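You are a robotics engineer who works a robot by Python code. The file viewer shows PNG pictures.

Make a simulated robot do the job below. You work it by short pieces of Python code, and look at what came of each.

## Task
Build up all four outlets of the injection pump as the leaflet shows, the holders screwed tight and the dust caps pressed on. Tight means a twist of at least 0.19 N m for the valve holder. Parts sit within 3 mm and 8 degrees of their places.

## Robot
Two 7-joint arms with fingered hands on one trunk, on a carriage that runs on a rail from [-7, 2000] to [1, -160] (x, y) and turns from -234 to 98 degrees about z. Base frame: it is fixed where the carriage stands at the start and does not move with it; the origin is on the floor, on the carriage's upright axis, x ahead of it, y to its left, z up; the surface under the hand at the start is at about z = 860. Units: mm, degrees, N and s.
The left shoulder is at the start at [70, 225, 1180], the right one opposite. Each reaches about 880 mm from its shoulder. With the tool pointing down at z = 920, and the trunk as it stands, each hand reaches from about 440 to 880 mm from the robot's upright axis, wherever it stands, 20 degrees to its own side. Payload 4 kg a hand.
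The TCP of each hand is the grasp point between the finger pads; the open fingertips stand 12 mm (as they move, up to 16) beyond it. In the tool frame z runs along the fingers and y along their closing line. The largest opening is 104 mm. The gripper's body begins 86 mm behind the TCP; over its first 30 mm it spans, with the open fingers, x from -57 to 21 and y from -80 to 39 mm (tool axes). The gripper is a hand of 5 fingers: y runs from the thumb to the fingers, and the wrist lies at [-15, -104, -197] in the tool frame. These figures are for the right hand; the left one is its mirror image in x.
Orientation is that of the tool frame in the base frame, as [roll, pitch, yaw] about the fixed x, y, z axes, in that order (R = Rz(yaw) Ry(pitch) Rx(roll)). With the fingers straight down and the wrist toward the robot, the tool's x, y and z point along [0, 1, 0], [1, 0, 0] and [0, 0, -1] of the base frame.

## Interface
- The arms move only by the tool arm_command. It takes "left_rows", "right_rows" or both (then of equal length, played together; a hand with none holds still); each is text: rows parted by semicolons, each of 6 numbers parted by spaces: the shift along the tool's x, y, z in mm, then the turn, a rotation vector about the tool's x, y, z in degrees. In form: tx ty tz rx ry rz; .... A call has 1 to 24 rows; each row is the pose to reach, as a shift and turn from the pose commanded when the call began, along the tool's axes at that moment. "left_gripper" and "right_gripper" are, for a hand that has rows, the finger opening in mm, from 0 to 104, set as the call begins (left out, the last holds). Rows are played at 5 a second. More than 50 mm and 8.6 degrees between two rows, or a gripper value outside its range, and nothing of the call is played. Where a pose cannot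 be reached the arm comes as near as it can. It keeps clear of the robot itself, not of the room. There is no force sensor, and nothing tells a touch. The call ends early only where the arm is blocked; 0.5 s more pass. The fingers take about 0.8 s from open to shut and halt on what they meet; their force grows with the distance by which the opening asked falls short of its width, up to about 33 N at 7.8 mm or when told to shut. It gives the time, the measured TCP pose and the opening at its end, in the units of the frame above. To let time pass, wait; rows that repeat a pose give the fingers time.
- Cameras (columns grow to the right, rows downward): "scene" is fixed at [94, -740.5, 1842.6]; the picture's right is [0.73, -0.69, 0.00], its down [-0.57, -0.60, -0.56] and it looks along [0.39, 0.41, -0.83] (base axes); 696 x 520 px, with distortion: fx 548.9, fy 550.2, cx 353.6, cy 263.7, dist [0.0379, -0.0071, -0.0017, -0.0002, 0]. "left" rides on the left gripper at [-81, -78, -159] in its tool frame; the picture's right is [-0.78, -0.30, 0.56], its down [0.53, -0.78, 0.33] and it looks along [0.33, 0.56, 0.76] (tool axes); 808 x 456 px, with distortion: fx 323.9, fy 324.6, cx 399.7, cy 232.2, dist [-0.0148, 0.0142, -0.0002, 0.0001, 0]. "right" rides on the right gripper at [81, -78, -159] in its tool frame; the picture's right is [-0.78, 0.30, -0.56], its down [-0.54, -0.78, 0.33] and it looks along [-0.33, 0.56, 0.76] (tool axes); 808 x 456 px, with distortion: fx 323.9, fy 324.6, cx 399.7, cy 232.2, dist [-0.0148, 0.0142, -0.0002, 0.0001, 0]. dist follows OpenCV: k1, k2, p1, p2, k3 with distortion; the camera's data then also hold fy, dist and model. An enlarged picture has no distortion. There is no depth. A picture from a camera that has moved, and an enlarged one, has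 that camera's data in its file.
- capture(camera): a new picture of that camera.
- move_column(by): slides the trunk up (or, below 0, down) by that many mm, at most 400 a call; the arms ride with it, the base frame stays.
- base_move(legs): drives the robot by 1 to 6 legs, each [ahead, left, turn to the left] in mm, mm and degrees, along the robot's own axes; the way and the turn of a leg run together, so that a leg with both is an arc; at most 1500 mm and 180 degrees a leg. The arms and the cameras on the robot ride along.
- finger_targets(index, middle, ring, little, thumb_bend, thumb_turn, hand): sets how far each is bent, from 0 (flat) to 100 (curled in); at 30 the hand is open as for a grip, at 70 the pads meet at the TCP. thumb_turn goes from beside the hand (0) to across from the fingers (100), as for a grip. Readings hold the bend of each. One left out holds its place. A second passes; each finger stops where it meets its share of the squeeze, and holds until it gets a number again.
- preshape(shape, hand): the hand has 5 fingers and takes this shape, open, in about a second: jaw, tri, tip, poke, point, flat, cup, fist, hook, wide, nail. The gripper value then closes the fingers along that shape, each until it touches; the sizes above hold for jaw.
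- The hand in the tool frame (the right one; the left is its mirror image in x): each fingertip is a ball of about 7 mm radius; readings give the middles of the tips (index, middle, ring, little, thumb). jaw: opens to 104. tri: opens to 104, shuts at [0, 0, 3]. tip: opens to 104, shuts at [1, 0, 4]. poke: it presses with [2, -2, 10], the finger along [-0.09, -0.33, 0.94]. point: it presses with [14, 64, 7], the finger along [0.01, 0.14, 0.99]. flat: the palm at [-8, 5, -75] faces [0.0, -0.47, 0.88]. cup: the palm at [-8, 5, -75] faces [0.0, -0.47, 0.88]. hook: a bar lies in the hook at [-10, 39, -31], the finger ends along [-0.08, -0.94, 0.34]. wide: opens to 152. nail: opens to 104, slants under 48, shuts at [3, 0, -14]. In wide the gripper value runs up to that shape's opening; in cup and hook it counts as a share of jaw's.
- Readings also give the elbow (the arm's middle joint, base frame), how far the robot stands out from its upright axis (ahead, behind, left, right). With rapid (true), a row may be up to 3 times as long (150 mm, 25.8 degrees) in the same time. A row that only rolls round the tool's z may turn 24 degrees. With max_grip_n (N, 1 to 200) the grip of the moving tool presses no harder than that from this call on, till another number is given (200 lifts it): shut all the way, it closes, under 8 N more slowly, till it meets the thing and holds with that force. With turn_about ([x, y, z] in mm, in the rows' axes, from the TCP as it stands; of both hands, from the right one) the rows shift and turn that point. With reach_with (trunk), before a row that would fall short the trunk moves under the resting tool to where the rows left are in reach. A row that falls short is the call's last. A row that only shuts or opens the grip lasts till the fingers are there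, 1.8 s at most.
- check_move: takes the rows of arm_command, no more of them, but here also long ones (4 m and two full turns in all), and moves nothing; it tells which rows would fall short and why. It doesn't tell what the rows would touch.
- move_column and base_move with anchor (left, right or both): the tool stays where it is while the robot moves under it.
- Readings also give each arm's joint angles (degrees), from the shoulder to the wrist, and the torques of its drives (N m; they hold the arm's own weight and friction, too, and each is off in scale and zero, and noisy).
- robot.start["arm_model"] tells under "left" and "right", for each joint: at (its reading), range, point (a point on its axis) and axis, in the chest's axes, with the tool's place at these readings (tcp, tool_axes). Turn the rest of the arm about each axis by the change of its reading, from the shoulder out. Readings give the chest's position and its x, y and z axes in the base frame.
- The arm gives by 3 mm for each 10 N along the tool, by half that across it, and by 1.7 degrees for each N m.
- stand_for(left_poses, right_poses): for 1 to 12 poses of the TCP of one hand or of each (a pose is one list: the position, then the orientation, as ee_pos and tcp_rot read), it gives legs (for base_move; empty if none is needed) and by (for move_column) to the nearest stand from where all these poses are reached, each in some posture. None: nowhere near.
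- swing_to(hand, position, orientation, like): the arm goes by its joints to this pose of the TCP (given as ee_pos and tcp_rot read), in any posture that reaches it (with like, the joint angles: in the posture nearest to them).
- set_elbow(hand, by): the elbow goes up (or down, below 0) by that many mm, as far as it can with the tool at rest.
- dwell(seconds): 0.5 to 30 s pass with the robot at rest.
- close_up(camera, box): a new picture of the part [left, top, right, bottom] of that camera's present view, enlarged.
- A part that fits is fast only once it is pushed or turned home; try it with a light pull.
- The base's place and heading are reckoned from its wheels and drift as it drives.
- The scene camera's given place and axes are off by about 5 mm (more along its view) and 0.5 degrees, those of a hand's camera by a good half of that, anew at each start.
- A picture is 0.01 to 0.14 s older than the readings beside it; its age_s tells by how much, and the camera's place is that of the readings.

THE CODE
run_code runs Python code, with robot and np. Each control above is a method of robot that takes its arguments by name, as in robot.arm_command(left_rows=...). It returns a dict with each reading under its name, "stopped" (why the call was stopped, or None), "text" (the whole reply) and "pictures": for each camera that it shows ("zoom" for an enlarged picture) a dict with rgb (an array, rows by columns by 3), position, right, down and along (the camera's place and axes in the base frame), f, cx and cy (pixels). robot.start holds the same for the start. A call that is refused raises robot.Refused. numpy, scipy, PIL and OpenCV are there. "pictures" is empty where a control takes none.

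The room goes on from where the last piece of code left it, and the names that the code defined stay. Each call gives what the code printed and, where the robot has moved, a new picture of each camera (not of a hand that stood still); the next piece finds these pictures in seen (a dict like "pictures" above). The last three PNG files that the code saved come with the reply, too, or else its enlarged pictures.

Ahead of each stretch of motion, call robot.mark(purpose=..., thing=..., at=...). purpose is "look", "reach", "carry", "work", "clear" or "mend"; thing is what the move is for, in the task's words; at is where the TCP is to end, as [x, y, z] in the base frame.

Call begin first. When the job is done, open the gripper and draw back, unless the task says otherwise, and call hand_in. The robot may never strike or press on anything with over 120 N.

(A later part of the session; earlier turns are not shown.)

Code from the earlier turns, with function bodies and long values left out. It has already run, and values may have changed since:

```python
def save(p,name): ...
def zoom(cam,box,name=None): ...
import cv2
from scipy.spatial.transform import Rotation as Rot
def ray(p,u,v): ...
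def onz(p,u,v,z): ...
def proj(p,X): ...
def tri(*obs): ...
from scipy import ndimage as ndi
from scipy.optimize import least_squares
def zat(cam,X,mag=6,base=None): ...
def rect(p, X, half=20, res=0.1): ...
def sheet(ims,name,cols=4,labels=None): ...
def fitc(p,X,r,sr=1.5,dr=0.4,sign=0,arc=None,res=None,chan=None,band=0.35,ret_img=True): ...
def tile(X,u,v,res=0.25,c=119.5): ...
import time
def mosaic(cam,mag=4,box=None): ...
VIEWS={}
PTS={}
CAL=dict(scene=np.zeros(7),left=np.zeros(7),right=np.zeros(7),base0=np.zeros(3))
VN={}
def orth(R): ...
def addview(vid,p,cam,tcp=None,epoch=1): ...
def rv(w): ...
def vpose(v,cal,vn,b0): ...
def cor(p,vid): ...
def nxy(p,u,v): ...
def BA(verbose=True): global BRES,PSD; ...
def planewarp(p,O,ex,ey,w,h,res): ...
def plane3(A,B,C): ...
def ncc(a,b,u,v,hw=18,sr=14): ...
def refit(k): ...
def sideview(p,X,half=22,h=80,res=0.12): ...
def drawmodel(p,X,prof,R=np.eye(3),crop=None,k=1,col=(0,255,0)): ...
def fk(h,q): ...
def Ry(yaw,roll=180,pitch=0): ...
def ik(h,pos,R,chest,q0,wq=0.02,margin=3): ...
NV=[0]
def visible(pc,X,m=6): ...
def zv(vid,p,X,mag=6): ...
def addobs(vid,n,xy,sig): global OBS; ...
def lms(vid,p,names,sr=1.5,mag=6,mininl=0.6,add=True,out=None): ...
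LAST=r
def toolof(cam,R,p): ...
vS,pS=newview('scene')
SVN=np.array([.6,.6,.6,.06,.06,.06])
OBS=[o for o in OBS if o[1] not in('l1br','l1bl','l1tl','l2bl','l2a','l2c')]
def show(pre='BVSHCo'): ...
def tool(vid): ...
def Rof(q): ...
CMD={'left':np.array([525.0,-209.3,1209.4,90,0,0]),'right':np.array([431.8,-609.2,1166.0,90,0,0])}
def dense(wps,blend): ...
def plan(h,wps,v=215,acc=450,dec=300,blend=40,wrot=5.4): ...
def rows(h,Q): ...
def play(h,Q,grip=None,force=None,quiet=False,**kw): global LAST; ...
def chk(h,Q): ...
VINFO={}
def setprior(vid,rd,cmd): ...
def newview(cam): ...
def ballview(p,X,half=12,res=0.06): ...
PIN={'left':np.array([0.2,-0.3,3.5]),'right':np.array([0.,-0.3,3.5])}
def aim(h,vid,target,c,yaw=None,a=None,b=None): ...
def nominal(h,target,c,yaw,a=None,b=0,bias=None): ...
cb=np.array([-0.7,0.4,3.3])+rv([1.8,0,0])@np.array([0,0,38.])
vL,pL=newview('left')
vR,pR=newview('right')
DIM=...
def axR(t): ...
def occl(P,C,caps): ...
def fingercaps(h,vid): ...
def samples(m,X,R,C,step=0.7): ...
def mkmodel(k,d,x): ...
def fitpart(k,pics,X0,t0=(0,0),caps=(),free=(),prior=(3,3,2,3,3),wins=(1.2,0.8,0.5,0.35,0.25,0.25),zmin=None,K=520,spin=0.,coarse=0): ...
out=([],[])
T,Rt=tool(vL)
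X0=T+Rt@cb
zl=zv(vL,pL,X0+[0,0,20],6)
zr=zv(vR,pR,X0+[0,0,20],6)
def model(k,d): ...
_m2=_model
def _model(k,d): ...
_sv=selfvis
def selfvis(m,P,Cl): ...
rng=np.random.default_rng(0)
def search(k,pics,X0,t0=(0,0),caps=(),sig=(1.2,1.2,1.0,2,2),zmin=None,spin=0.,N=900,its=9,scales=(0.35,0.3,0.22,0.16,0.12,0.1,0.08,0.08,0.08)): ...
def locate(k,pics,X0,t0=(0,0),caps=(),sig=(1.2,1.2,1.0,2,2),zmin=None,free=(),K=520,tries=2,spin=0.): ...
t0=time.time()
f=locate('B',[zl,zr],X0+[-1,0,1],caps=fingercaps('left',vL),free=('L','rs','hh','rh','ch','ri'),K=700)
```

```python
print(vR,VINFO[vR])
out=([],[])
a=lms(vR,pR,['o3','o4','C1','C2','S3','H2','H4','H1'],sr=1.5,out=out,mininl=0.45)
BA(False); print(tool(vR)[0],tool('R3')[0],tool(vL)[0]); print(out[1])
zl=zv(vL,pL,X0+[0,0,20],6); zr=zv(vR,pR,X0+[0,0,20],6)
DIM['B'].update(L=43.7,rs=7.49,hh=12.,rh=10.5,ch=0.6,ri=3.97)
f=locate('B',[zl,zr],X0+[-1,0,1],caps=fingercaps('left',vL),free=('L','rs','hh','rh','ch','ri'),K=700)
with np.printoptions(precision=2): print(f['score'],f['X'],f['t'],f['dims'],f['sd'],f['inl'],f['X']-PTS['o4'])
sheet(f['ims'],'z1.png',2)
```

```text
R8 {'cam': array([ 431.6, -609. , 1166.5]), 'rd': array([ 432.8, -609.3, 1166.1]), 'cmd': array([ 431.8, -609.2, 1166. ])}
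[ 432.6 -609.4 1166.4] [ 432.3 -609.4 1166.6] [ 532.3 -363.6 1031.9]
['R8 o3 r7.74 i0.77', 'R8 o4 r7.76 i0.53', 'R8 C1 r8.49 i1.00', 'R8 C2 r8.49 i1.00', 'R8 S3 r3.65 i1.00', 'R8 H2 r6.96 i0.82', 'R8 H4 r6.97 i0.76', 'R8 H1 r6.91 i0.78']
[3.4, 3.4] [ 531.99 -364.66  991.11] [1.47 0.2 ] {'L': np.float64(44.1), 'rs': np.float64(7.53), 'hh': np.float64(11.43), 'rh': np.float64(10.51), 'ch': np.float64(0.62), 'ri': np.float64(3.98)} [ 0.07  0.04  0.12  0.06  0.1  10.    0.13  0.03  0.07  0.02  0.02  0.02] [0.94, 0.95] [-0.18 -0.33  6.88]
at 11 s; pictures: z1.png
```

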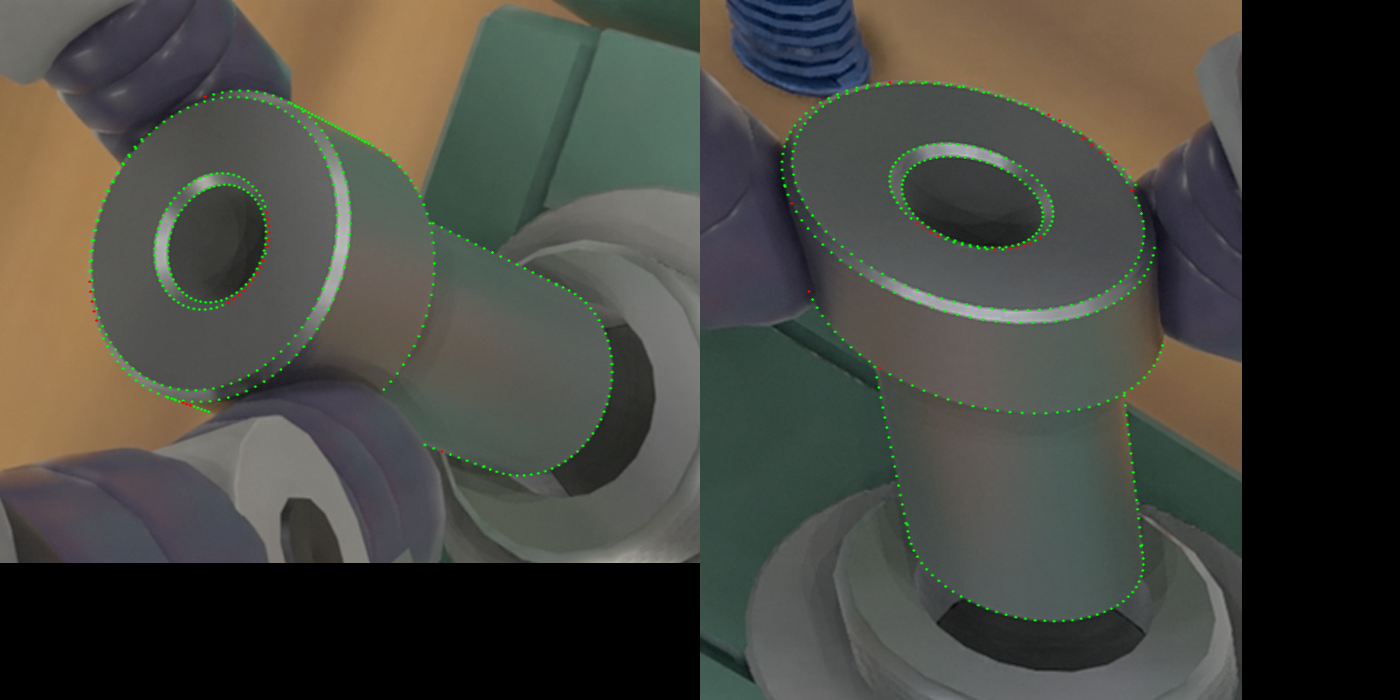

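```python
DIM['B'].update(L=44.,rs=7.5,hh=11.4,rh=10.5,ch=0.6,ri=3.98)
def correct(h,vid,f,target,gain=1.0,t_des=(0,0)):
    """commanded pose that stands the held part upright with its foot at target"""
    T,Rt=tool(vid); c=Rt.T@(f['X']-T)
    Rn=axR((np.array(t_des)-f['t'])*gain)@Rof(CMD[h]); w=np.degrees(Rot.from_matrix(Ry(CMD[h][3]).T@Rn).as_rotvec())
    return aim(h,vid,target,c,a=w[0],b=w[1]),c
def zrows(q,dzs):
    Q=np.tile(q,(len(dzs),1)); Q[:,2]+=dzs; return Q
q,c=correct('left',vL,f,PTS['o4']); print(q,c)
robot.mark(purpose='carry',thing='barrel',at=(q[:3]-[0,0,32]).tolist())
r=play('left',zrows(q,[4.5,2,-1,-4,-7]))
def idleview(cam,prev,names):
    vid,p=newview(cam)
    if vid!=prev:
        v=VIEWS[vid]; o=VIEWS[prev]; v['R']=o['R'].copy(); v['p']=o['p'].copy(); v['tcp']=o['tcp'].copy()
        N=rv(VN[prev][3:]); v['R']=v['R']@N.T; v['p']=v['tcp']+N@(v['p']-v['tcp'])+VN[prev][:3]; v['tcp']=v['tcp']+VN[prev][:3]
        v['sig']=np.array([.2,.2,.2,.02,.02,.02]); v['Rraw']=np.array(p['along'])
    return vid,p
def newview(cam):
    p=robot.capture(camera=cam)['pictures'][cam]
    if cam=='scene': return 'S',p
    for k,v in VIEWS.items():
        if v['cam']==cam and np.allclose(v.get('p_raw',v['p']),p['position'],atol=1e-6) and np.allclose(v.get('Rraw',v['R'][2]),p['along'],atol=2e-4): return k,p
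    NV[0]+=1; vid='%s%d'%(cam[0].upper(),NV[0])
    addview(vid,p,cam,toolof(cam,orth(np.array([p['right'],p['down'],p['along']])),np.array(p['position']))[0],1)
    setprior(vid,LAST[cam+'_ee_pos'],CMD[cam])
    return vid,p
def solveview(vid):
    """pose of one view from fixed landmarks"""
    v=VIEWS[vid]; ob=[o for o in OBS if o[0]==vid]
    if not ob: return
    X=np.array([PTS[o[1]] for o in ob]); xy=np.array([o[2] for o in ob]); sg=np.array([o[3] for o in ob]); cal=CAL[v['cam']]
    def rs(vn,rob=True):
        R,p=vpose(v,cal,vn,CAL['base0']); d=(X-p)@R.T; e=(d[:,:2]/d[:,2:]*(1+cal[6]/100)-xy)/sg[:,None]; n=np.linalg.norm(e,axis=1,keepdims=True)+1e-9
        if not rob: return n[:,0]
        return np.r_[(e/n*2*np.sqrt(np.log1p((n/2)**2))).ravel(),vn/v.get('sig',SVN)]
    VN[vid]=least_squares(rs,VN[vid]).x
    return {o[1]:round(float(e),1) for o,e in zip(ob,rs(VN[vid],False))}
vL,pL=newview('left'); out=([],[])
a=lms(vL,pL,['o3','C1','C2','S3'],sr=1.5,out=out); print(solveview(vL),tool(vL)[0])
vR,pR=idleview('right',vR,[]); a=lms(vR,pR,['o3','C1','C2'],sr=1.0,out=out); print(solveview(vR),tool(vR)[0]); print(out[1])
T,Rt=tool(vL); X0=T+Rt@c
zl=zv(vL,pL,X0+[0,0,25],6); zr=zv(vR,pR,X0+[0,0,25],6)
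f=locate('B',[zl,zr],X0,caps=fingercaps('left',vL),zmin=PTS['o4'][2],K=500)
with np.printoptions(precision=2): print(f['score'],f['t'],f['inl'],f['X']-PTS['o4'],X0-PTS['o4'])
sheet(f['ims'],'z1.png',2)
```

```text
[ 532.5 -362.1 1025.2   45.    -3.    -0.9] [-1.  -0.7 40.8]
t 11.8 n 5 stop None cmd [ 532.5 -362.1 1018.2   45.    -3.    -0.9] err [-1.5  0.9 -1. ] [0.1 0.1 0.1] w 15.4 [-1.1, 15.9, 4.0] [0.7, -15.5, 2.2] chest [0.9, -157.1, 1180.2]
{'o3': 0.2, 'C1': 0.9, 'C2': 1.0, 'S3': 0.3} [ 531.5 -362.5 1018.5]
{'C1': 0.7, 'C2': 0.1} [ 432.5 -609.2 1166.5]
['L9 o3 r7.70 i0.90', 'L9 C1 r8.47 i1.00', 'L9 C2 r8.46 i0.97', 'L9 S3 r3.62 i0.98', 'R10 o3 r7.80 i0.42 X', 'R10 C1 r8.49 i1.00', 'R10 C2 r8.50 i1.00']
[3.12, 3.12] [ 0.87 -1.  ] [0.91, 0.53] [-0.12  0.29 -6.78] [-1.02 -0.13 -6.47]
at 12 s; pictures: scene, left, z1.png
```

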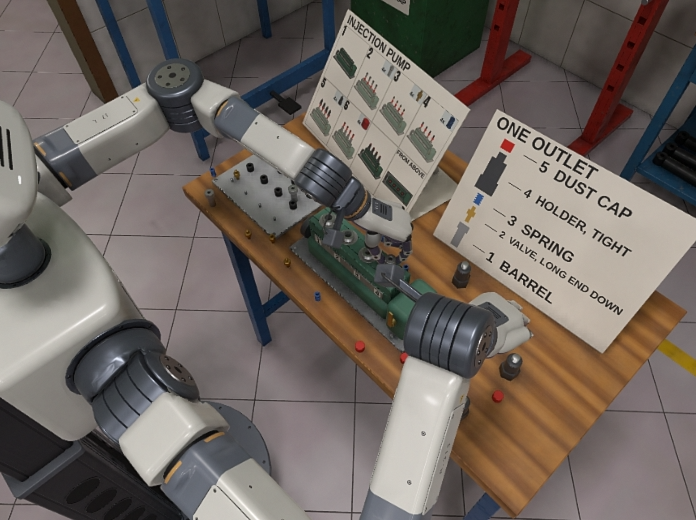

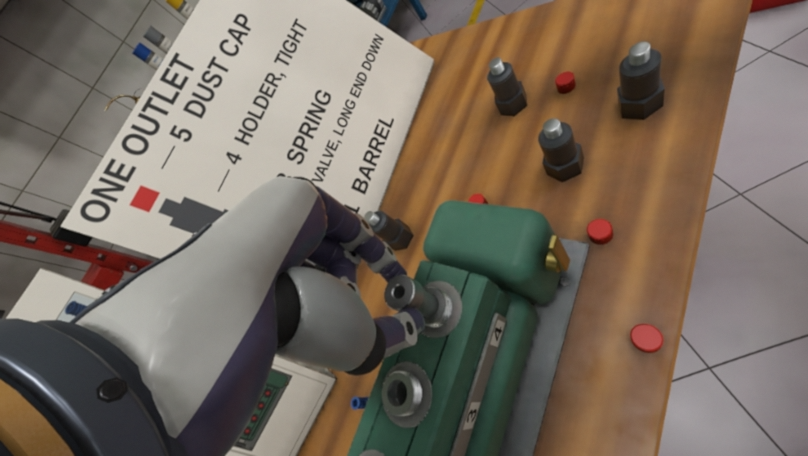

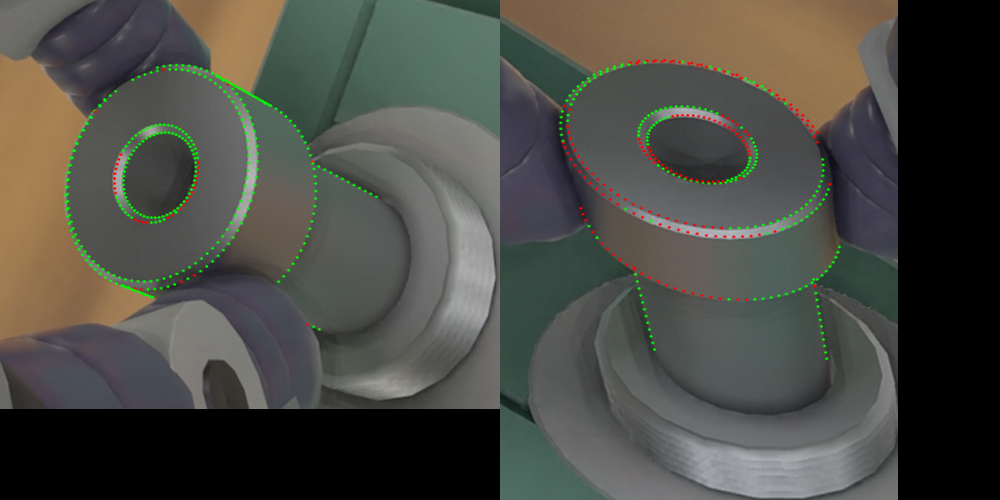

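```python
q=CMD['left'].copy(); q[:2]+=[0.7,0.3]
r=play('left',zrows(q,[-3,-10,-18,-23.5,-25.4]))
def relook(h,names,inames=None,sr=1.5,pr=False):
    """localise the working hand's view (and the idle one's)"""
    global vL,pL,vR,pR
    out=([],[]); vid,p=newview(h); lms(vid,p,names,sr=sr,out=out); e=solveview(vid)
    if h=='left': vL,pL=vid,p
    else: vR,pR=vid,p
    with np.printoptions(precision=2): print(vid,e,'true-cmd',tool(vid)[0]-CMD[h][:3])
    if inames is not None:
        o='right' if h=='left' else 'left'
        v2,p2=idleview(o,vR if o=='right' else vL,[]); lms(v2,p2,inames,sr=1.0,out=out); e=solveview(v2); print(v2,e)
        if o=='left': vL,pL=v2,p2
        else: vR,pR=v2,p2
    if pr: print(out[1])
    return out
out=relook('left',['o3','C1','C2','S3'],['o3','C1','C2','S3'])
X0=PTS['o4']-[0,0,32]
zl=zv(vL,pL,X0+[0,0,38],6); zr=zv(vR,pR,X0+[0,0,38],6)
f=locate('B',[zl,zr],X0,caps=fingercaps('left',vL),zmin=PTS['o4'][2],K=500,sig=(.6,.6,1,1,1))
with np.printoptions(precision=2): print(f['score'],f['t'],f['inl'],f['X']-PTS['o4'])
sheet(f['ims'],'z1.png',2)
```

```text
t 13.1 n 5 stop None cmd [ 533.2 -361.8  992.8   45.    -3.    -0.9] err [-1.   0.6  0.6] [0.1 0.1 0.1] w 12.5 [0.7, 16.3, 5.3] [-1.1, -15.2, 4.1] chest [0.5, -156.8, 1180.3]
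L11 {'o3': 0.9, 'C1': 0.5, 'C2': 0.7, 'S3': 0.6} true-cmd [-0.35 -0.31  1.2 ]
R12 {'C1': 0.3, 'C2': 0.4}
[3.71, 3.71] [0.47 0.17] [0.94, 0.89] [  0.26   0.4  -31.85]
at 13 s; pictures: scene, left, z1.png
```

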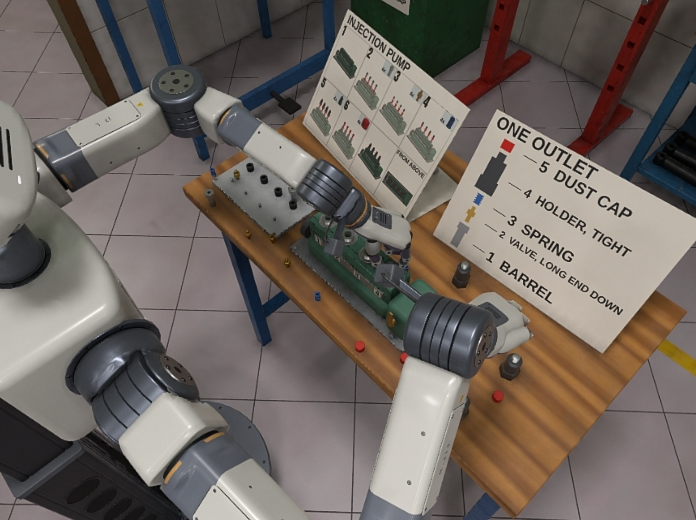

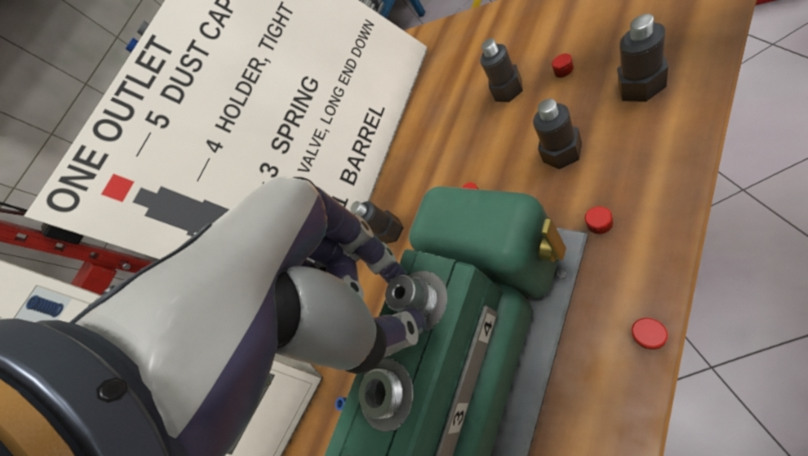

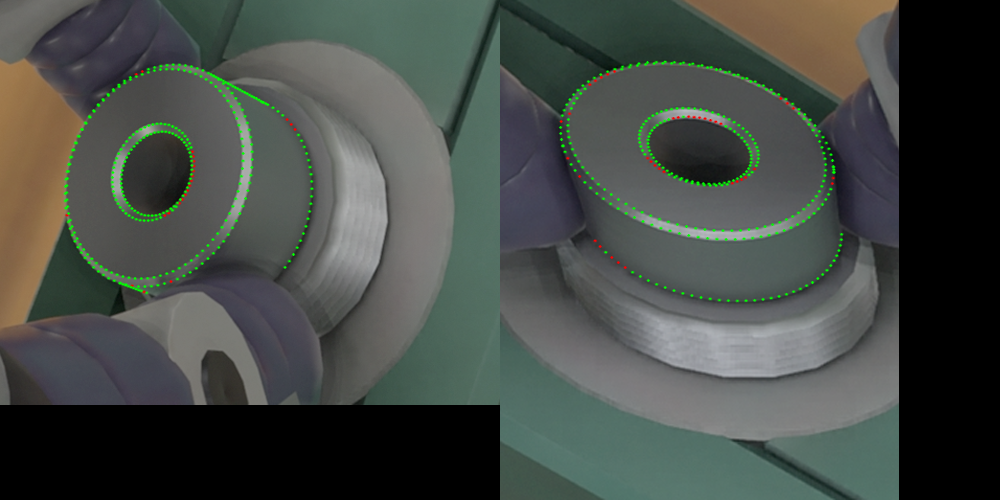

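```python
BA(False)
def setz(n,z):
    o=[o for o in OBS if o[1]==n][0]; v=VIEWS[o[0]]; R,pp=vpose(v,CAL[v['cam']],VN[o[0]],CAL['base0']); d=R.T@np.r_[o[2],1]; PTS[n]=pp+d*(z-pp[2])/d[2]
setz('V1',PTS['V2'][2]+10); show()
chest=np.array([0.8,-157,1180.2]); q0=np.array(LAST['left_joint angles'])
for n in ('B3','B2','B1','V1','V2','V3','V4','S1','S2'):
    s=n
    for y in (45,60,75,90):
        q,e,el=ik('left',PTS[n]-[0,0,5],Ry(y),chest,np.array([70,30,-70,100,-110,50,-140.]),0.002)
        Q=np.array([np.r_[PTS[n][:2],1060,y,-1.8,0],np.r_[PTS[n]-[0,0,5],y,-1.8,0]])
        t=chk('left',Q)
        s+=' | %d: j7 %d j5 %d j4 %d ez %d %s'%(y,q[6],q[4],q[3],el[2],'ok' if t.startswith('every') else 'NO')
    print(s)
```

```text
B1 [423.9 105.1 902. ] B2 [638.8  -3.6 913.3] B3 [566.1 -24.8 913.3] B4 [ 647.3 -197.3  902. ]
V1 [510.3 120.7 898.3] V2 [425.7 -32.7 888.3] V3 [457.9 -78.7 888.3] V4 [ 441.  -151.9  888.3]
S1 [480.  181.4 878. ] S2 [ 434.3 -258.   878. ] S3 [ 642.2 -244.3  878. ] S4 [ 616.5 -336.7  878. ]
H1 [ 683.1 -434.8  926.6] H2 [ 513.5 -547.1  926.6] H3 [ 593.6 -631.5  926.6] H4 [ 463.5 -616.9  926.6]
C1 [ 420.6 -400.8  872.9] C2 [ 467.  -478.8  872.9] C3 [ 590.2 -492.3  872.9] C4 [ 536.6 -649.3  872.9]
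o1 [ 532.2 -189.9  983.7] o2 [ 532.3 -248.   983.7] o3 [ 532.4 -306.1  983.7] o4 [ 532.5 -364.2  983.7]
B3 | 45: j7 -163 j5 -103 j4 103 ez 1168 ok | 60: j7 -138 j5 -119 j4 108 ez 1161 ok | 75: j7 -118 j5 -129 j4 110 ez 1152 ok | 90: j7 -99 j5 -133 j4 111 ez 1163 ok
B2 | 45: j7 -168 j5 -90 j4 90 ez 1227 NO | 60: j7 -153 j5 -107 j4 91 ez 1168 ok | 75: j7 -129 j5 -121 j4 94 ez 1163 ok | 90: j7 -110 j5 -127 j4 95 ez 1164 ok
B1 | 45: j7 -168 j5 -106 j4 128 ez 1213 NO | 60: j7 -150 j5 -121 j4 132 ez 1152 ok | 75: j7 -128 j5 -134 j4 136 ez 1140 ok | 90: j7 -109 j5 -142 j4 139 ez 1129 ok
V1 | 45: j7 -168 j5 -100 j4 114 ez 1246 NO | 60: j7 -160 j5 -111 j4 115 ez 1152 ok | 75: j7 -136 j5 -126 j4 119 ez 1141 ok | 90: j7 -116 j5 -135 j4 122 ez 1132 ok
V2 | 45: j7 -142 j5 -129 j4 131 ez 1131 ok | 60: j7 -123 j5 -140 j4 134 ez 1107 ok | 75: j7 -103 j5 -146 j4 136 ez 1111 ok | 90: j7 -81 j5 -145 j4 136 ez 1143 ok
V3 | 45: j7 -137 j5 -128 j4 124 ez 1135 ok | 60: j7 -118 j5 -138 j4 127 ez 1117 ok | 75: j7 -98 j5 -143 j4 128 ez 1131 ok | 90: j7 -76 j5 -140 j4 127 ez 1167 ok
V4 | 45: j7 -124 j5 -134 j4 123 ez 1128 ok | 60: j7 -105 j5 -140 j4 124 ez 1131 ok | 75: j7 -84 j5 -140 j4 124 ez 1163 ok | 90: j7 -64 j5 -134 j4 123 ez 1203 ok
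S1 | 45: j7 -168 j5 -109 j4 117 ez 1213 NO | 60: j7 -168 j5 -102 j4 115 ez 1206 NO | 75: j7 -145 j5 -123 j4 119 ez 1149 ok | 90: j7 -123 j5 -136 j4 123 ez 1138 ok
S2 | 45: j7 -113 j5 -136 j4 112 ez 1136 ok | 60: j7 -93 j5 -138 j4 112 ez 1152 ok | 75: j7 -75 j5 -135 j4 111 ez 1177 ok | 90: j7 -61 j5 -128 j4 108 ez 1194 ok
at 13 s; pictures: scene
```

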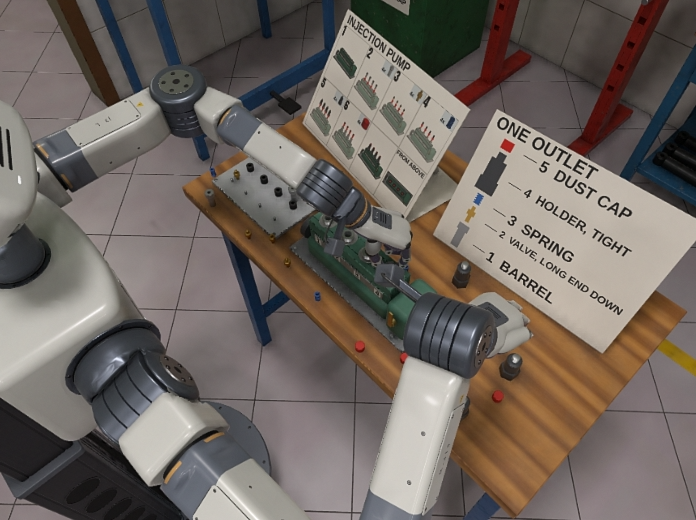

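```python
def retire(n):
    PTS[n+'_was']=PTS[n].copy(); GONE.add(n)
GONE=set(); retire('B4')
PIN['left']=np.array([-0.3,1.0,3.2])
def go_pick(h,n,target,yaw,a,grip,zsafe,thing,hover=0,hold=1,zdown=60,b=0,via=(),up=30):
    q=nominal(h,np.array(target)+[0,0,hover],PIN[h],yaw,a=a,b=b)
    w0=CMD[h].copy(); w0[2]=max(zsafe,w0[2]+up)
    w2=q.copy(); w2[2]=q[2]+zdown
    wps=[w0]+[np.array(v,float) for v in via]+[w2,q]
    Q=plan(h,wps,blend=[up*0.6]+[60]*len(via)+[zdown*0.55])
    Q=np.vstack([np.tile(CMD[h],(hold,1)),Q]) if hold else Q
    t=chk(h,Q); assert t.startswith('every row'),t
    return Q
X=PTS['B3']-[0,0,5.5]
Q=go_pick('left','B3',X,62,-1.8,36,1030,'barrel',via=[[548,-120,1035,55,-1.8,0]]); print(Q[:,:4].T)
robot.mark(purpose='reach',thing='barrel',at=Q[-1,:3].tolist())
r=play('left',Q,grip=36); print(r['left_joint angles'])
out=relook('left',['B3','B2','o1','V4','V3','S3','S2'],pr=True)
T,Rt=tool(vL); print(Rt.T@(X-T)-PIN['left'])
sheet([cv2.resize(i,(180,180),interpolation=cv2.INTER_AREA) for i in out[0]],'z1.png',8,out[1])
```

```text
[[ 533.2  533.2  533.4  535.7  538.2  540.6  543.1  545.7  549.5  554.6  560.6  564.8  565.5  565.5  565.5]
 [-361.8 -361.8 -357.1 -320.  -280.1 -240.1 -200.1 -160.2 -121.   -84.5  -51.2  -28.   -24.1  -24.1  -24.1]
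 [ 992.8 1002.1 1025.8 1030.9 1031.7 1032.5 1033.3 1033.2 1026.2 1010.8  989.4  961.3  934.6  917.8  911.3]
 [  45.    45.    45.2   46.7   48.4   50.    51.7   53.4   55.4   57.6   60.    61.7   62.    62.    62. ]]
t 17.3 n 15 stop None cmd [565.5 -24.1 911.3  62.   -1.8   0. ] err [ 0.2 -0.4 -0.5] [-0.1 -0.2 -0.4] w 39.7 [-0.2, 26.3, 3.9] [0.8, -24.7, 3.1] chest [0.5, -156.5, 1178.5]
[86.2, 48.5, -98.3, 109.9, -123.4, 49.9, -134.2]
L13 {'B3': 0.9, 'V3': 0.0} true-cmd [ 0.32 -0.65 -0.24]
['L13 B3 r9.87 i0.73', 'L13 B2 r9.63 i0.27 X', 'L13 V3 r2.20 i1.00', 'L13 S3 r6.69 i0.23 X']
[ 0.3 -0.8  0.1]
at 17 s; pictures: scene, left, z1.png
```

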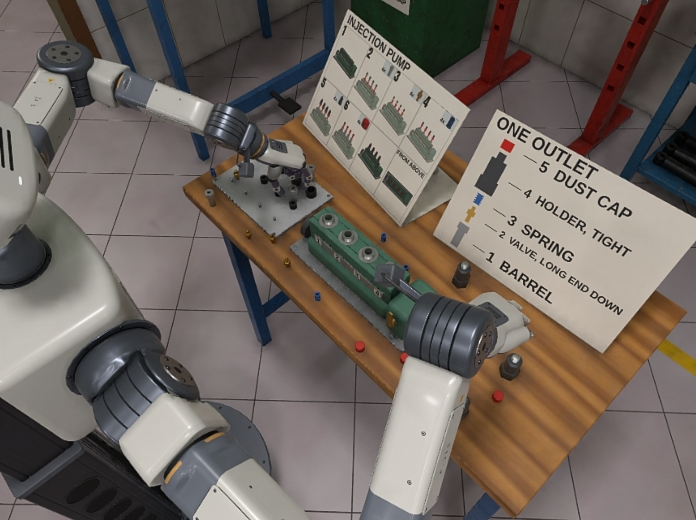

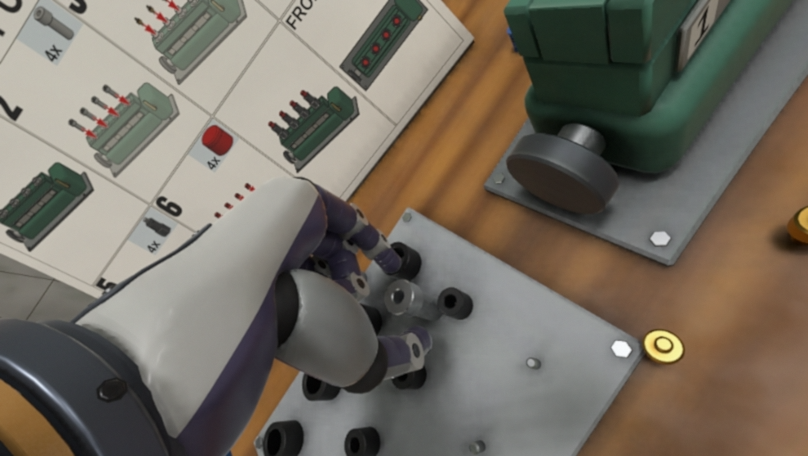

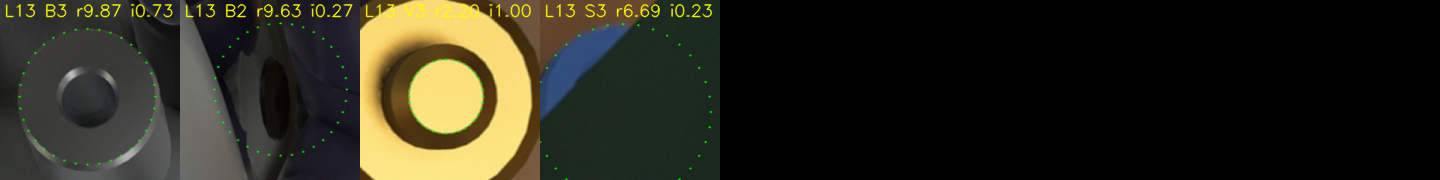

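```python
def grasp(h,vid,X,force,n=2):
    q=aim(h,vid,X,PIN[h]); print('corr',q[:3]-CMD[h][:3])
    return play(h,[q]*n,grip=0,force=force)
def go_place(h,q,ztop,via=(),lift=25,zdown=None,bl=(12,70,14),v=215,slow=(),fwd=0.12):
    w0=CMD[h].copy(); w0[2]+=lift
    w1=CMD[h]+(q-CMD[h])*fwd; w1[2]=ztop
    w2=q.copy(); w2[2]=ztop if zdown is None else q[2]+zdown
    Q=plan(h,[w0,w1]+[np.array(x,float) for x in via]+[w2,q],blend=[bl[0],bl[1]]+[50]*len(via)+[bl[2]],v=v,dec=200)
    t=chk(h,Q); assert t.startswith('every row'),t
    return Q
r=grasp('left',vL,X,8); retire('B3')
assert 10<r['left_gripper_width']<23
cb=PIN['left']+rv([1.8,0,0])@np.array([0,0,38.5])
q=nominal('left',PTS['o3']+[0,0,5],cb,45,a=-1.8)
Q=go_place('left',q,1062); print(Q[:,:4].T)
robot.mark(purpose='carry',thing='barrel',at=(q[:3]-[0,0,37]).tolist())
r=play('left',Q); print(r['left_joint angles'])
out=relook('left',['o2','o3','C1','C2','S3','S4','S2'],['o3','C1','C2'],pr=True)
def inhand(k,h,c,cams,mid,sig=(1.2,1.2,1.0,2,2),t0=(0,0),name='z1.png',ref=None,zmin=None,free=(),K=450,mag=6,spin=0.):
    vid=vL if h=='left' else vR; T,Rt=tool(vid); X0=T+Rt@c
    pics=[zv(*{'left':(vL,pL),'right':(vR,pR),'scene':('S',pS)}[cm],X0+[0,0,mid],mag if cm!='scene' else 8) for cm in cams]
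    f=locate(k,pics,X0,t0,caps=fingercaps(h,vid),sig=sig,zmin=zmin,free=free,K=K,spin=spin); f['pics']=pics
    with np.printoptions(precision=2): print('score',f['score'],'inl',f['inl'],'tilt',f['t'],'off',f['X']-(ref if ref is not None else 0),'vs expected',Rt.T@(f['X']-X0),'sd',f['sd'][:5],{a:float(b) for a,b in f['dims'].items()})
    sheet(f['ims'],name,len(cams)); return f
f=inhand('B','left',cb,['left','right','scene'],20,ref=PTS['o3'])
```

```text
corr [-0.5  0.7 -0.2]
t 19.5 n 2 stop None cmd [565.  -23.4 911.2  62.   -1.8   0. ] err [-0.7 -0.1 -0.5] [-0.1 -0.2 -0.4] w 17.9 [-1.3, 13.8, 3.8] [0.5, -16.7, 2.6] chest [0.4, -156.5, 1178.5]
[[ 565.   564.7  563.5  561.9  558.6  554.1  549.4  544.6  540.   536.1  533.1  532.   532.   532. ]
 [ -23.4  -26.1  -36.3  -49.6  -77.8 -116.5 -157.  -197.5 -236.9 -270.  -295.9 -305.1 -305.1 -305.1]
 [ 920.8  946.2  984.1 1022.5 1051.  1061.6 1062.  1062.  1062.  1062.  1061.5 1047.1 1035.3 1030.7]
 [  62.    61.8   61.2   60.4   58.7   56.4   53.9   51.5   49.1   47.1   45.6   45.    45.    45. ]]
t 22.7 n 14 stop None cmd [ 532.  -305.1 1030.7   45.    -1.8    0. ] err [-0.5  1.2 -0.8] [-0.1 -0.1  0.1] w 16.6 [-1.3, 15.4, 4.1] [0.5, -16.7, 2.6] chest [0.2, -157.0, 1179.1]
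[98.0, 8.7, -91.7, 92.0, -108.9, 59.8, -134.2]
L14 {'o2': 0.1, 'C1': 0.7, 'C2': 0.3, 'S2': 0.4} true-cmd [-0.    0.96  0.14]
R15 {'C1': 0.3, 'C2': 0.3}
['L14 o2 r7.71 i0.81', 'L14 o3 r7.80 i0.45 X', 'L14 C1 r8.48 i1.00', 'L14 C2 r8.49 i0.74', 'L14 S3 r3.67 i0.38 X', 'L14 S4 r3.68 i0.37 X', 'L14 S2 r3.72 i0.92', 'R15 o3 r7.74 i0.46 X', 'R15 C1 r8.49 i1.00', 'R15 C2 r8.50 i1.00']
score [3.24, 3.24] inl [0.92, 0.97, 0.88] tilt [ 0.95 -1.43] off [-0.4   1.45  4.81] vs expected [-0.02 -0.78  0.71] sd [0.04 0.04 0.04 0.05 0.06] {}
at 23 s; pictures: scene, left, z1.png
```

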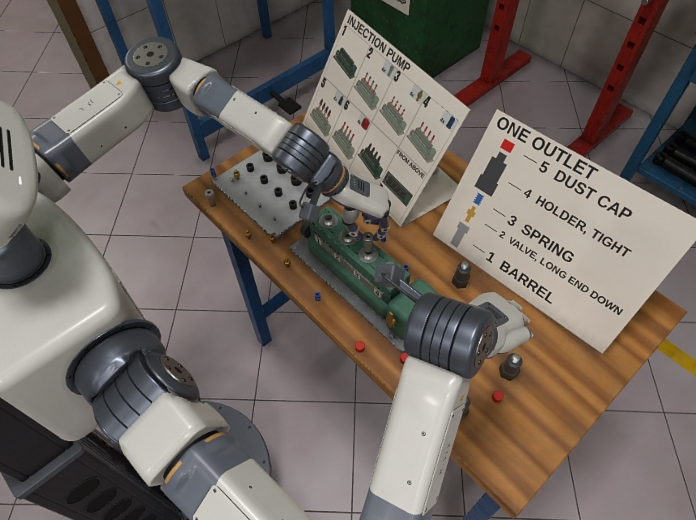

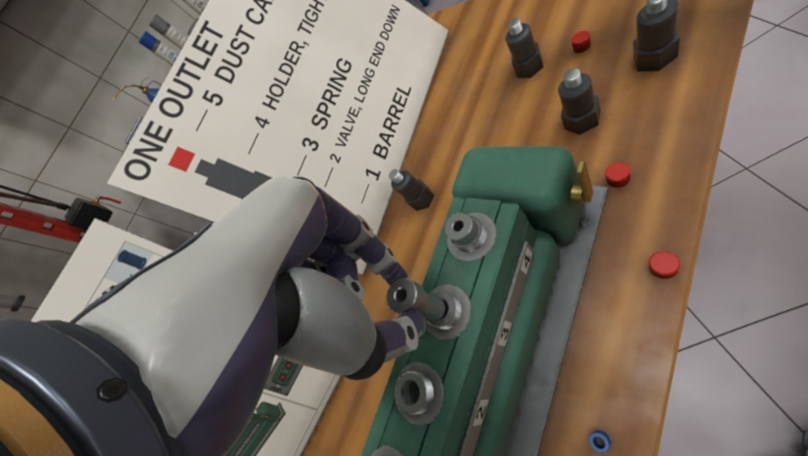

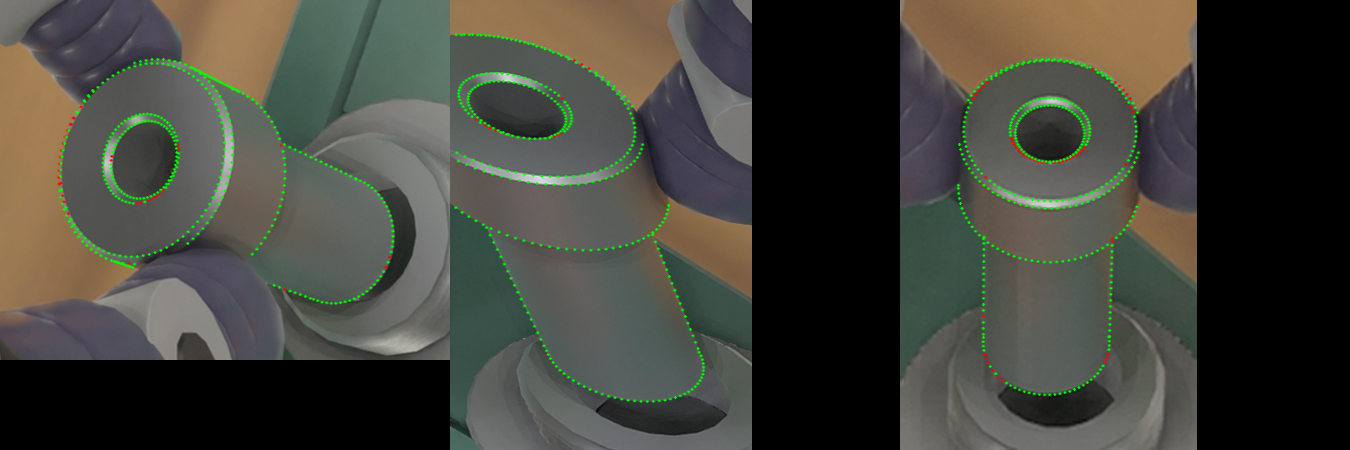

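```python
q,c=correct('left',vL,f,PTS['o3']); print(q,c)
r=play('left',zrows(q,[3.5,1.8,0,-2,-4.5]))
out=relook('left',['o2','C1','C2','S2'],['C1','C2'])
f=inhand('B','left',c,['left','right','scene'],24,ref=PTS['o3'],zmin=PTS['o3'][2],K=350)
```

```text
[ 533.5 -305.9 1025.9   45.    -1.5   -1.7] [-0.3 -1.  42.4]
t 23.9 n 5 stop None cmd [ 533.5 -305.9 1021.4   45.    -1.5   -1.7] err [-1.3 -0.9 -0.2] [ 0.2 -0.1  0.2] w 16.6 [-1.3, 15.4, 4.1] [0.5, -16.7, 2.6] chest [0.3, -157.1, 1179.1]
L16 {'o2': 0.2, 'C1': 0.4, 'C2': 0.2, 'S2': 0.3} true-cmd [-0.98  0.01  0.34]
R10 {'C1': 0.2, 'C2': 0.1}
score [3.43, 3.43] inl [0.92, 0.97, 0.89] tilt [ 0.96 -0.66] off [-0.33 -0.31 -4.9 ] vs expected [0.73 0.08 0.57] sd [0.07 0.07 0.04 0.09 0.1 ] {}
at 24 s; pictures: scene, left, z1.png
```

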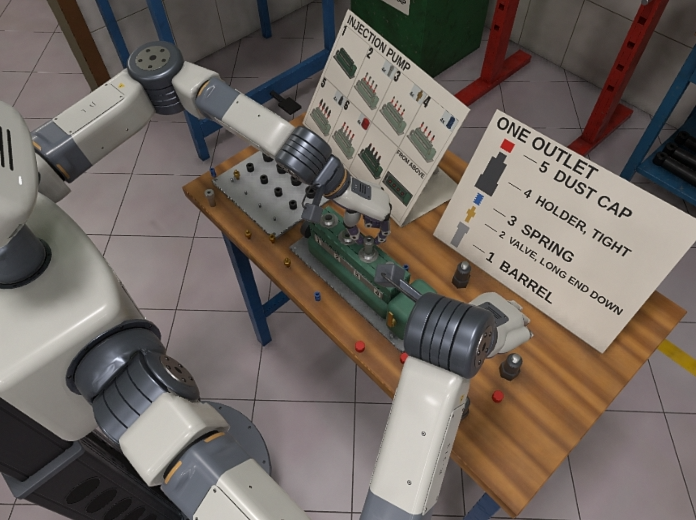

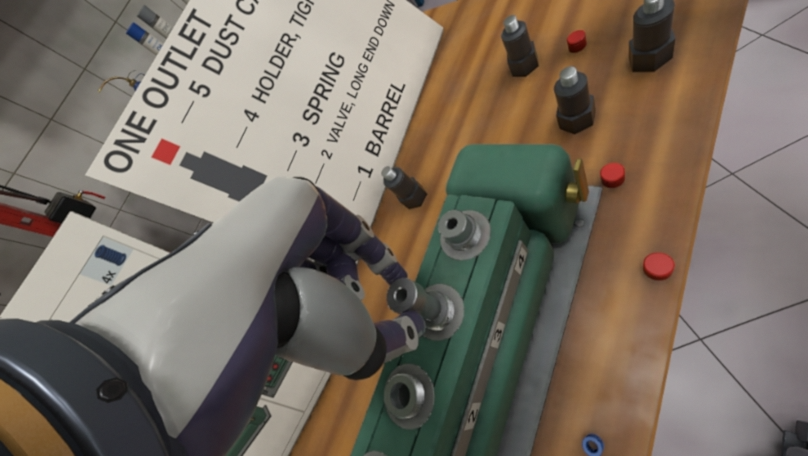

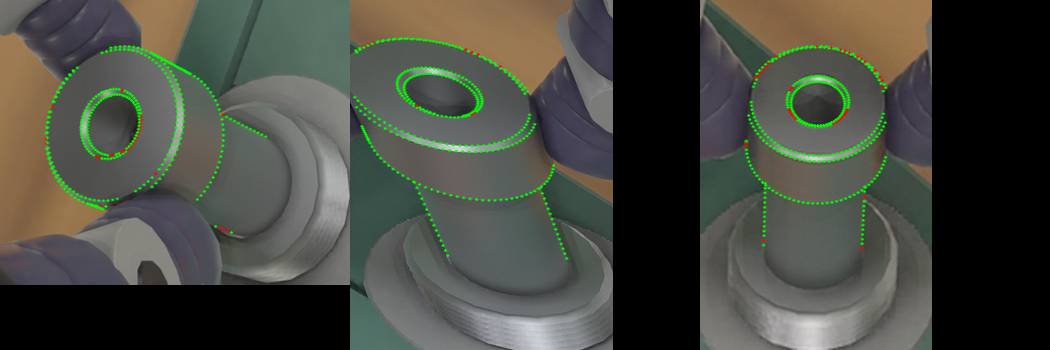

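```python
def home(h,f,ref,depth,zp,steps=(0.12,0.4,0.72,0.93,1.0),g=0.8):
    top=f['X']+axR(f['t'])@[0,0,zp]; q=CMD[h].copy(); q[:2]+=g*(ref[:2]-top[:2]); dz=ref[2]-depth-f['X'][2]
    return play(h,zrows(q,np.array(steps)*dz))
r=home('left',f,PTS['o3'],32.0,38)
def seated(k,h,X0,cams,mid,names,inames,zmin,name='z1.png',sig=(.6,.6,1.5,1,1)):
    relook(h,names,inames); T,Rt=tool(vL if h=='left' else vR)
    return inhand(k,h,Rt.T@(X0-T),cams,mid,ref=X0,zmin=zmin,sig=sig,K=300,name=name)
f=seated('B','left',PTS['o3']-[0,0,32],['left','scene'],38,['o2','C1','C2','S2'],None,PTS['o3'][2])
assert abs(f['X'][2]-(PTS['o3'][2]-32))<0.8
GONE|={'o4','o3'}
X=PTS['B2']-[0,0,5.5]
PIN['left']=np.array([-0.5,0.5,3.4])
Q=go_pick('left','B2',X,66,-1.8,36,1030,'barrel',via=[[580,-110,1030,58,-1.8,0]]); print(Q[:,:4].T)
robot.mark(purpose='reach',thing='barrel',at=Q[-1,:3].tolist())
r=play('left',Q,grip=36); print(r['left_joint angles'])
out=relook('left',['B2','V4','V3','V2','S3','S4'],pr=True)
T,Rt=tool(vL); print(Rt.T@(X-T)-PIN['left'])
sheet([cv2.resize(i,(180,180),interpolation=cv2.INTER_AREA) for i in out[0]],'z2.png',8,out[1])
```

```text
t 25.2 n 5 stop None cmd [ 534.1 -305.1  994.3   45.    -1.5   -1.7] err [-0.1  0.5  0. ] [ 0.1 -0.2  0. ] w 16.6 [-1.3, 15.4, 4.1] [0.5, -16.7, 2.6] chest [0.2, -157.0, 1179.1]
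L17 {'o2': 0.7, 'C1': 1.3, 'C2': 0.9} true-cmd [-0.2   0.37  0.26]
score [3.63, 3.63] inl [0.94, 0.88] tilt [-0.18  0.77] off [-0.07 -0.03  0.24] vs expected [-0.08 -0.02 -0.24] sd [0.15 0.14 0.07 0.19 0.18] {}
[[ 534.1  534.1  535.8  544.9  554.3  563.7  574.1  587.6  603.9  621.8  635.9  638.6  638.6  638.6]
 [-305.1 -305.1 -297.8 -259.4 -219.3 -179.2 -139.3 -101.3  -66.3  -33.7   -7.9   -2.9   -2.9   -2.9]
 [ 994.3 1004.1 1027.7 1030.  1030.  1030.  1028.3 1020.4 1006.1  988.4  963.9  936.   918.3  911.6]
 [  45.    45.    45.5   48.    50.7   53.4   56.1   58.7   61.3   63.7   65.6   66.    66.    66. ]]
t 29.2 n 14 stop None cmd [638.6  -2.9 911.6  66.   -1.8   0. ] err [-0.5  1.  -1.2] [-0.1  0.1  0.1] w 35.3 [0.5, 26.3, 4.5] [0.3, -25.7, 3.0] chest [-0.4, -157.9, 1184.0]
[85.2, 43.6, -96.7, 93.9, -116.9, 47.0, -142.5]
L18 {'B2': 0.7} true-cmd [-0.2   0.89 -0.42]
['L18 B2 r9.93 i0.73']
[-0.8  0.4 -0. ]
at 29 s; pictures: scene, left, z1.png, z2.png
```

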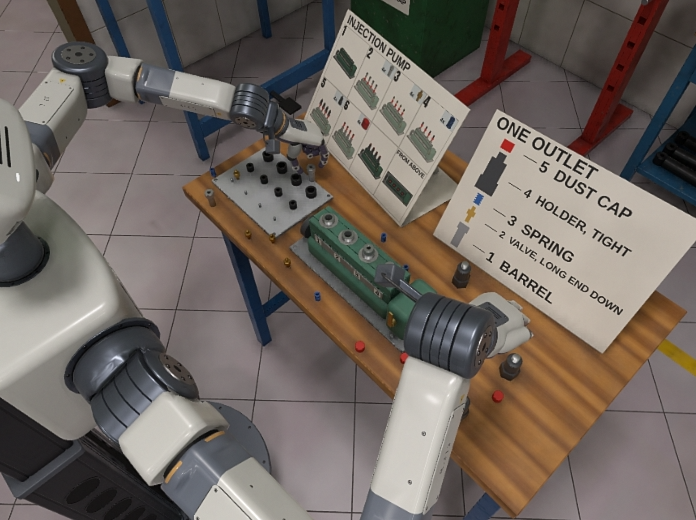

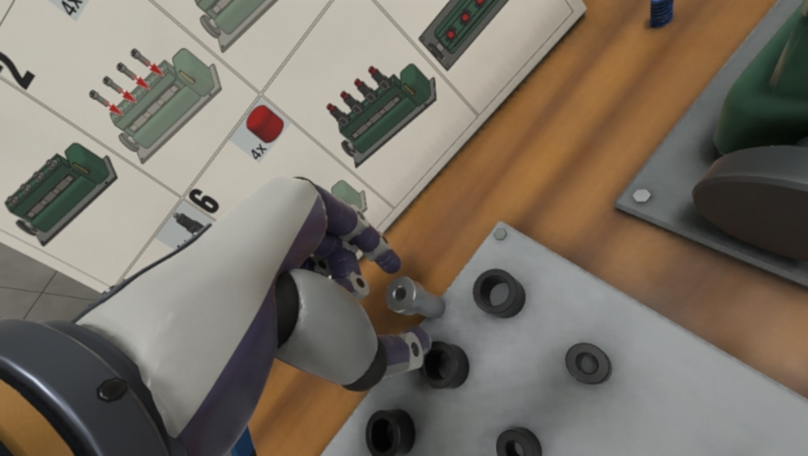

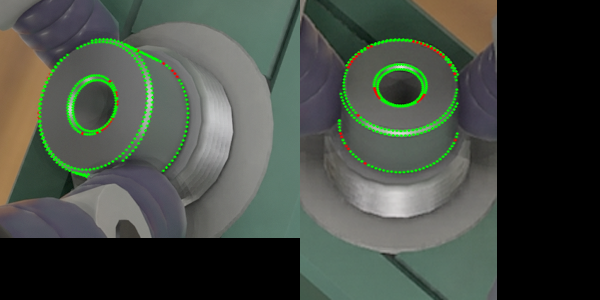

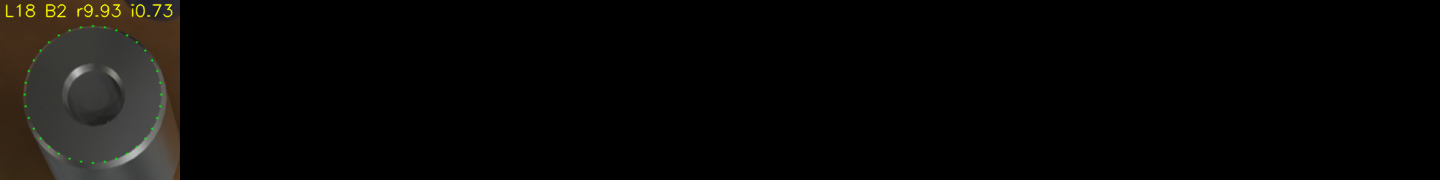

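```python
r=grasp('left',vL,X,8,n=1); retire('B2')
print(r['left_gripper_width'])
assert 10<r['left_gripper_width']<23
cb=PIN['left']+rv([1.8,0,0])@np.array([0,0,38.5])
q=nominal('left',PTS['o2']+[0,0,5],cb,45,a=-1.8,bias=np.array([-0.3,0.5,0.1]))
Q=go_place('left',q,1062)
robot.mark(purpose='carry',thing='barrel',at=(q[:3]-[0,0,37]).tolist())
r=play('left',Q); print(r['left_joint angles'])
out=relook('left',['o1','o2','C1','C2','S2','V4'],None,pr=True)
f=inhand('B','left',cb,['left','scene'],20,ref=PTS['o2'])
```

```text
corr [ 0.  -0.9  0. ]
t 30.8 n 1 stop None cmd [638.6  -3.8 911.6  66.   -1.8   0. ] err [-0.4 -1.8 -1. ] [-0.1  0.1  0.1] w 15.6 [0.0, 12.4, 3.8] [0.0, -18.3, 2.6] chest [-0.4, -157.9, 1183.9]
15.6
t 33.8 n 13 stop None cmd [ 532.5 -247.7 1030.5   45.    -1.8    0. ] err [-0.3 -0.3 -0.9] [ 0.  -0.1  0.1] w 15.0 [-0.8, 13.3, 4.4] [-0.8, -17.4, 3.2] chest [0.4, -156.2, 1180.9]
[97.9, 18.0, -92.1, 99.6, -108.4, 58.8, -136.1]
L19 {'o1': 0.3, 'C1': 1.8, 'C2': 1.0, 'S2': 0.4} true-cmd [0.   0.13 0.23]
['L19 o1 r7.73 i0.90', 'L19 o2 r7.75 i0.57 X', 'L19 C1 r8.48 i0.87', 'L19 C2 r8.58 i0.76', 'L19 S2 r3.88 i0.68']
score [3.39, 3.39] inl [0.95, 0.77] tilt [-1.04 -1.4 ] off [0.03 0.24 5.71] vs expected [ 0.24 -0.63 -0.6 ] sd [0.06 0.04 0.06 0.06 0.09] {}
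at 34 s; pictures: scene, left, z1.png
```

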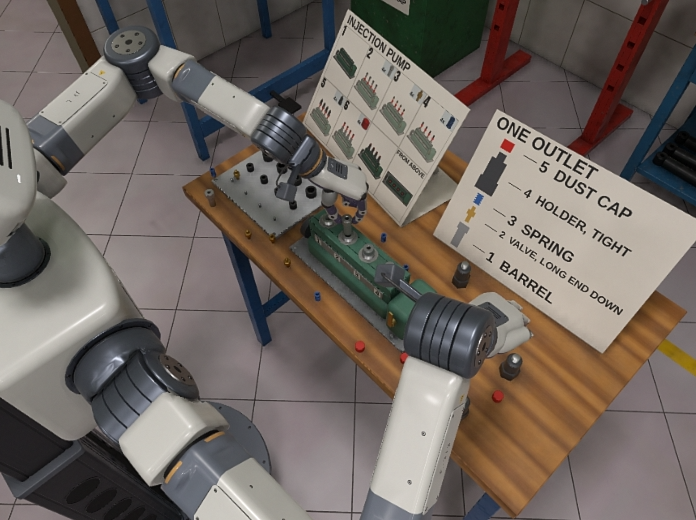

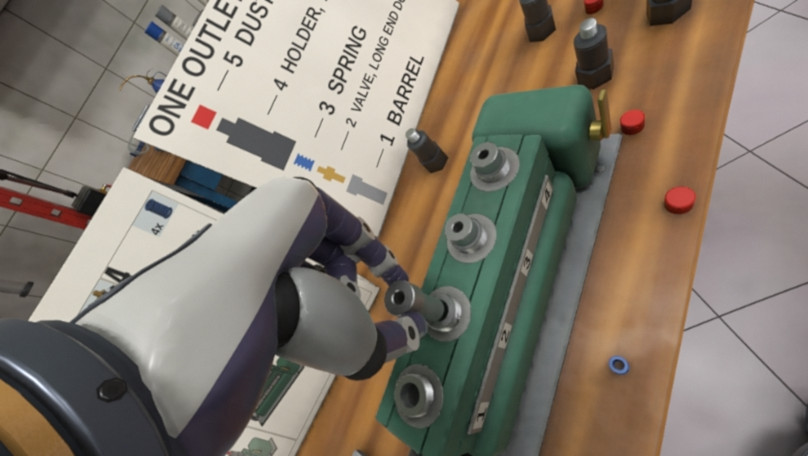

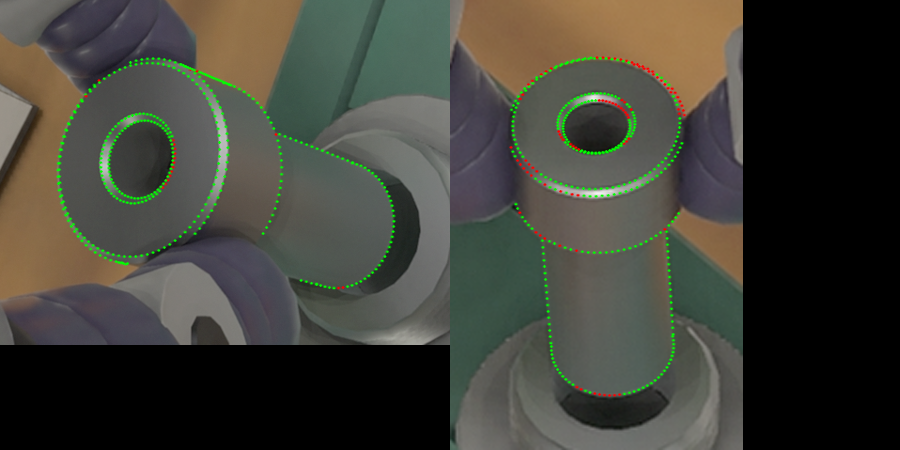

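```python
q,c=correct('left',vL,f,PTS['o2']+[0.4,0,0]); print(q,c)
r=play('left',zrows(q,[4,2,0,-2,-4.5]))
out=relook('left',['o1','C1','C2','S2'])
f=inhand('B','left',c,['left','scene'],24,ref=PTS['o2'],zmin=PTS['o2'][2],K=350)
```

```text
[ 533.9 -248.7 1024.7   45.    -0.1   -0.3] [-0.3 -1.3 41.3]
t 35.2 n 5 stop None cmd [ 533.9 -248.7 1020.2   45.    -0.1   -0.3] err [-0.1  1.8 -0.5] [ 0.1 -0.1  0. ] w 15.0 [-0.8, 13.3, 4.4] [-0.8, -17.4, 3.2] chest [0.4, -155.9, 1180.9]
L20 {'o1': 0.2, 'C1': 0.5, 'C2': 0.2, 'S2': 0.9} true-cmd [-0.52  0.84  0.1 ]
score [3.55, 3.55] inl [0.94, 0.92] tilt [-0.7   0.37] off [-0.48  0.27 -4.26] vs expected [-0.7   0.19 -0.37] sd [0.12 0.07 0.06 0.1  0.16] {}
at 35 s; pictures: scene, left, z1.png
```

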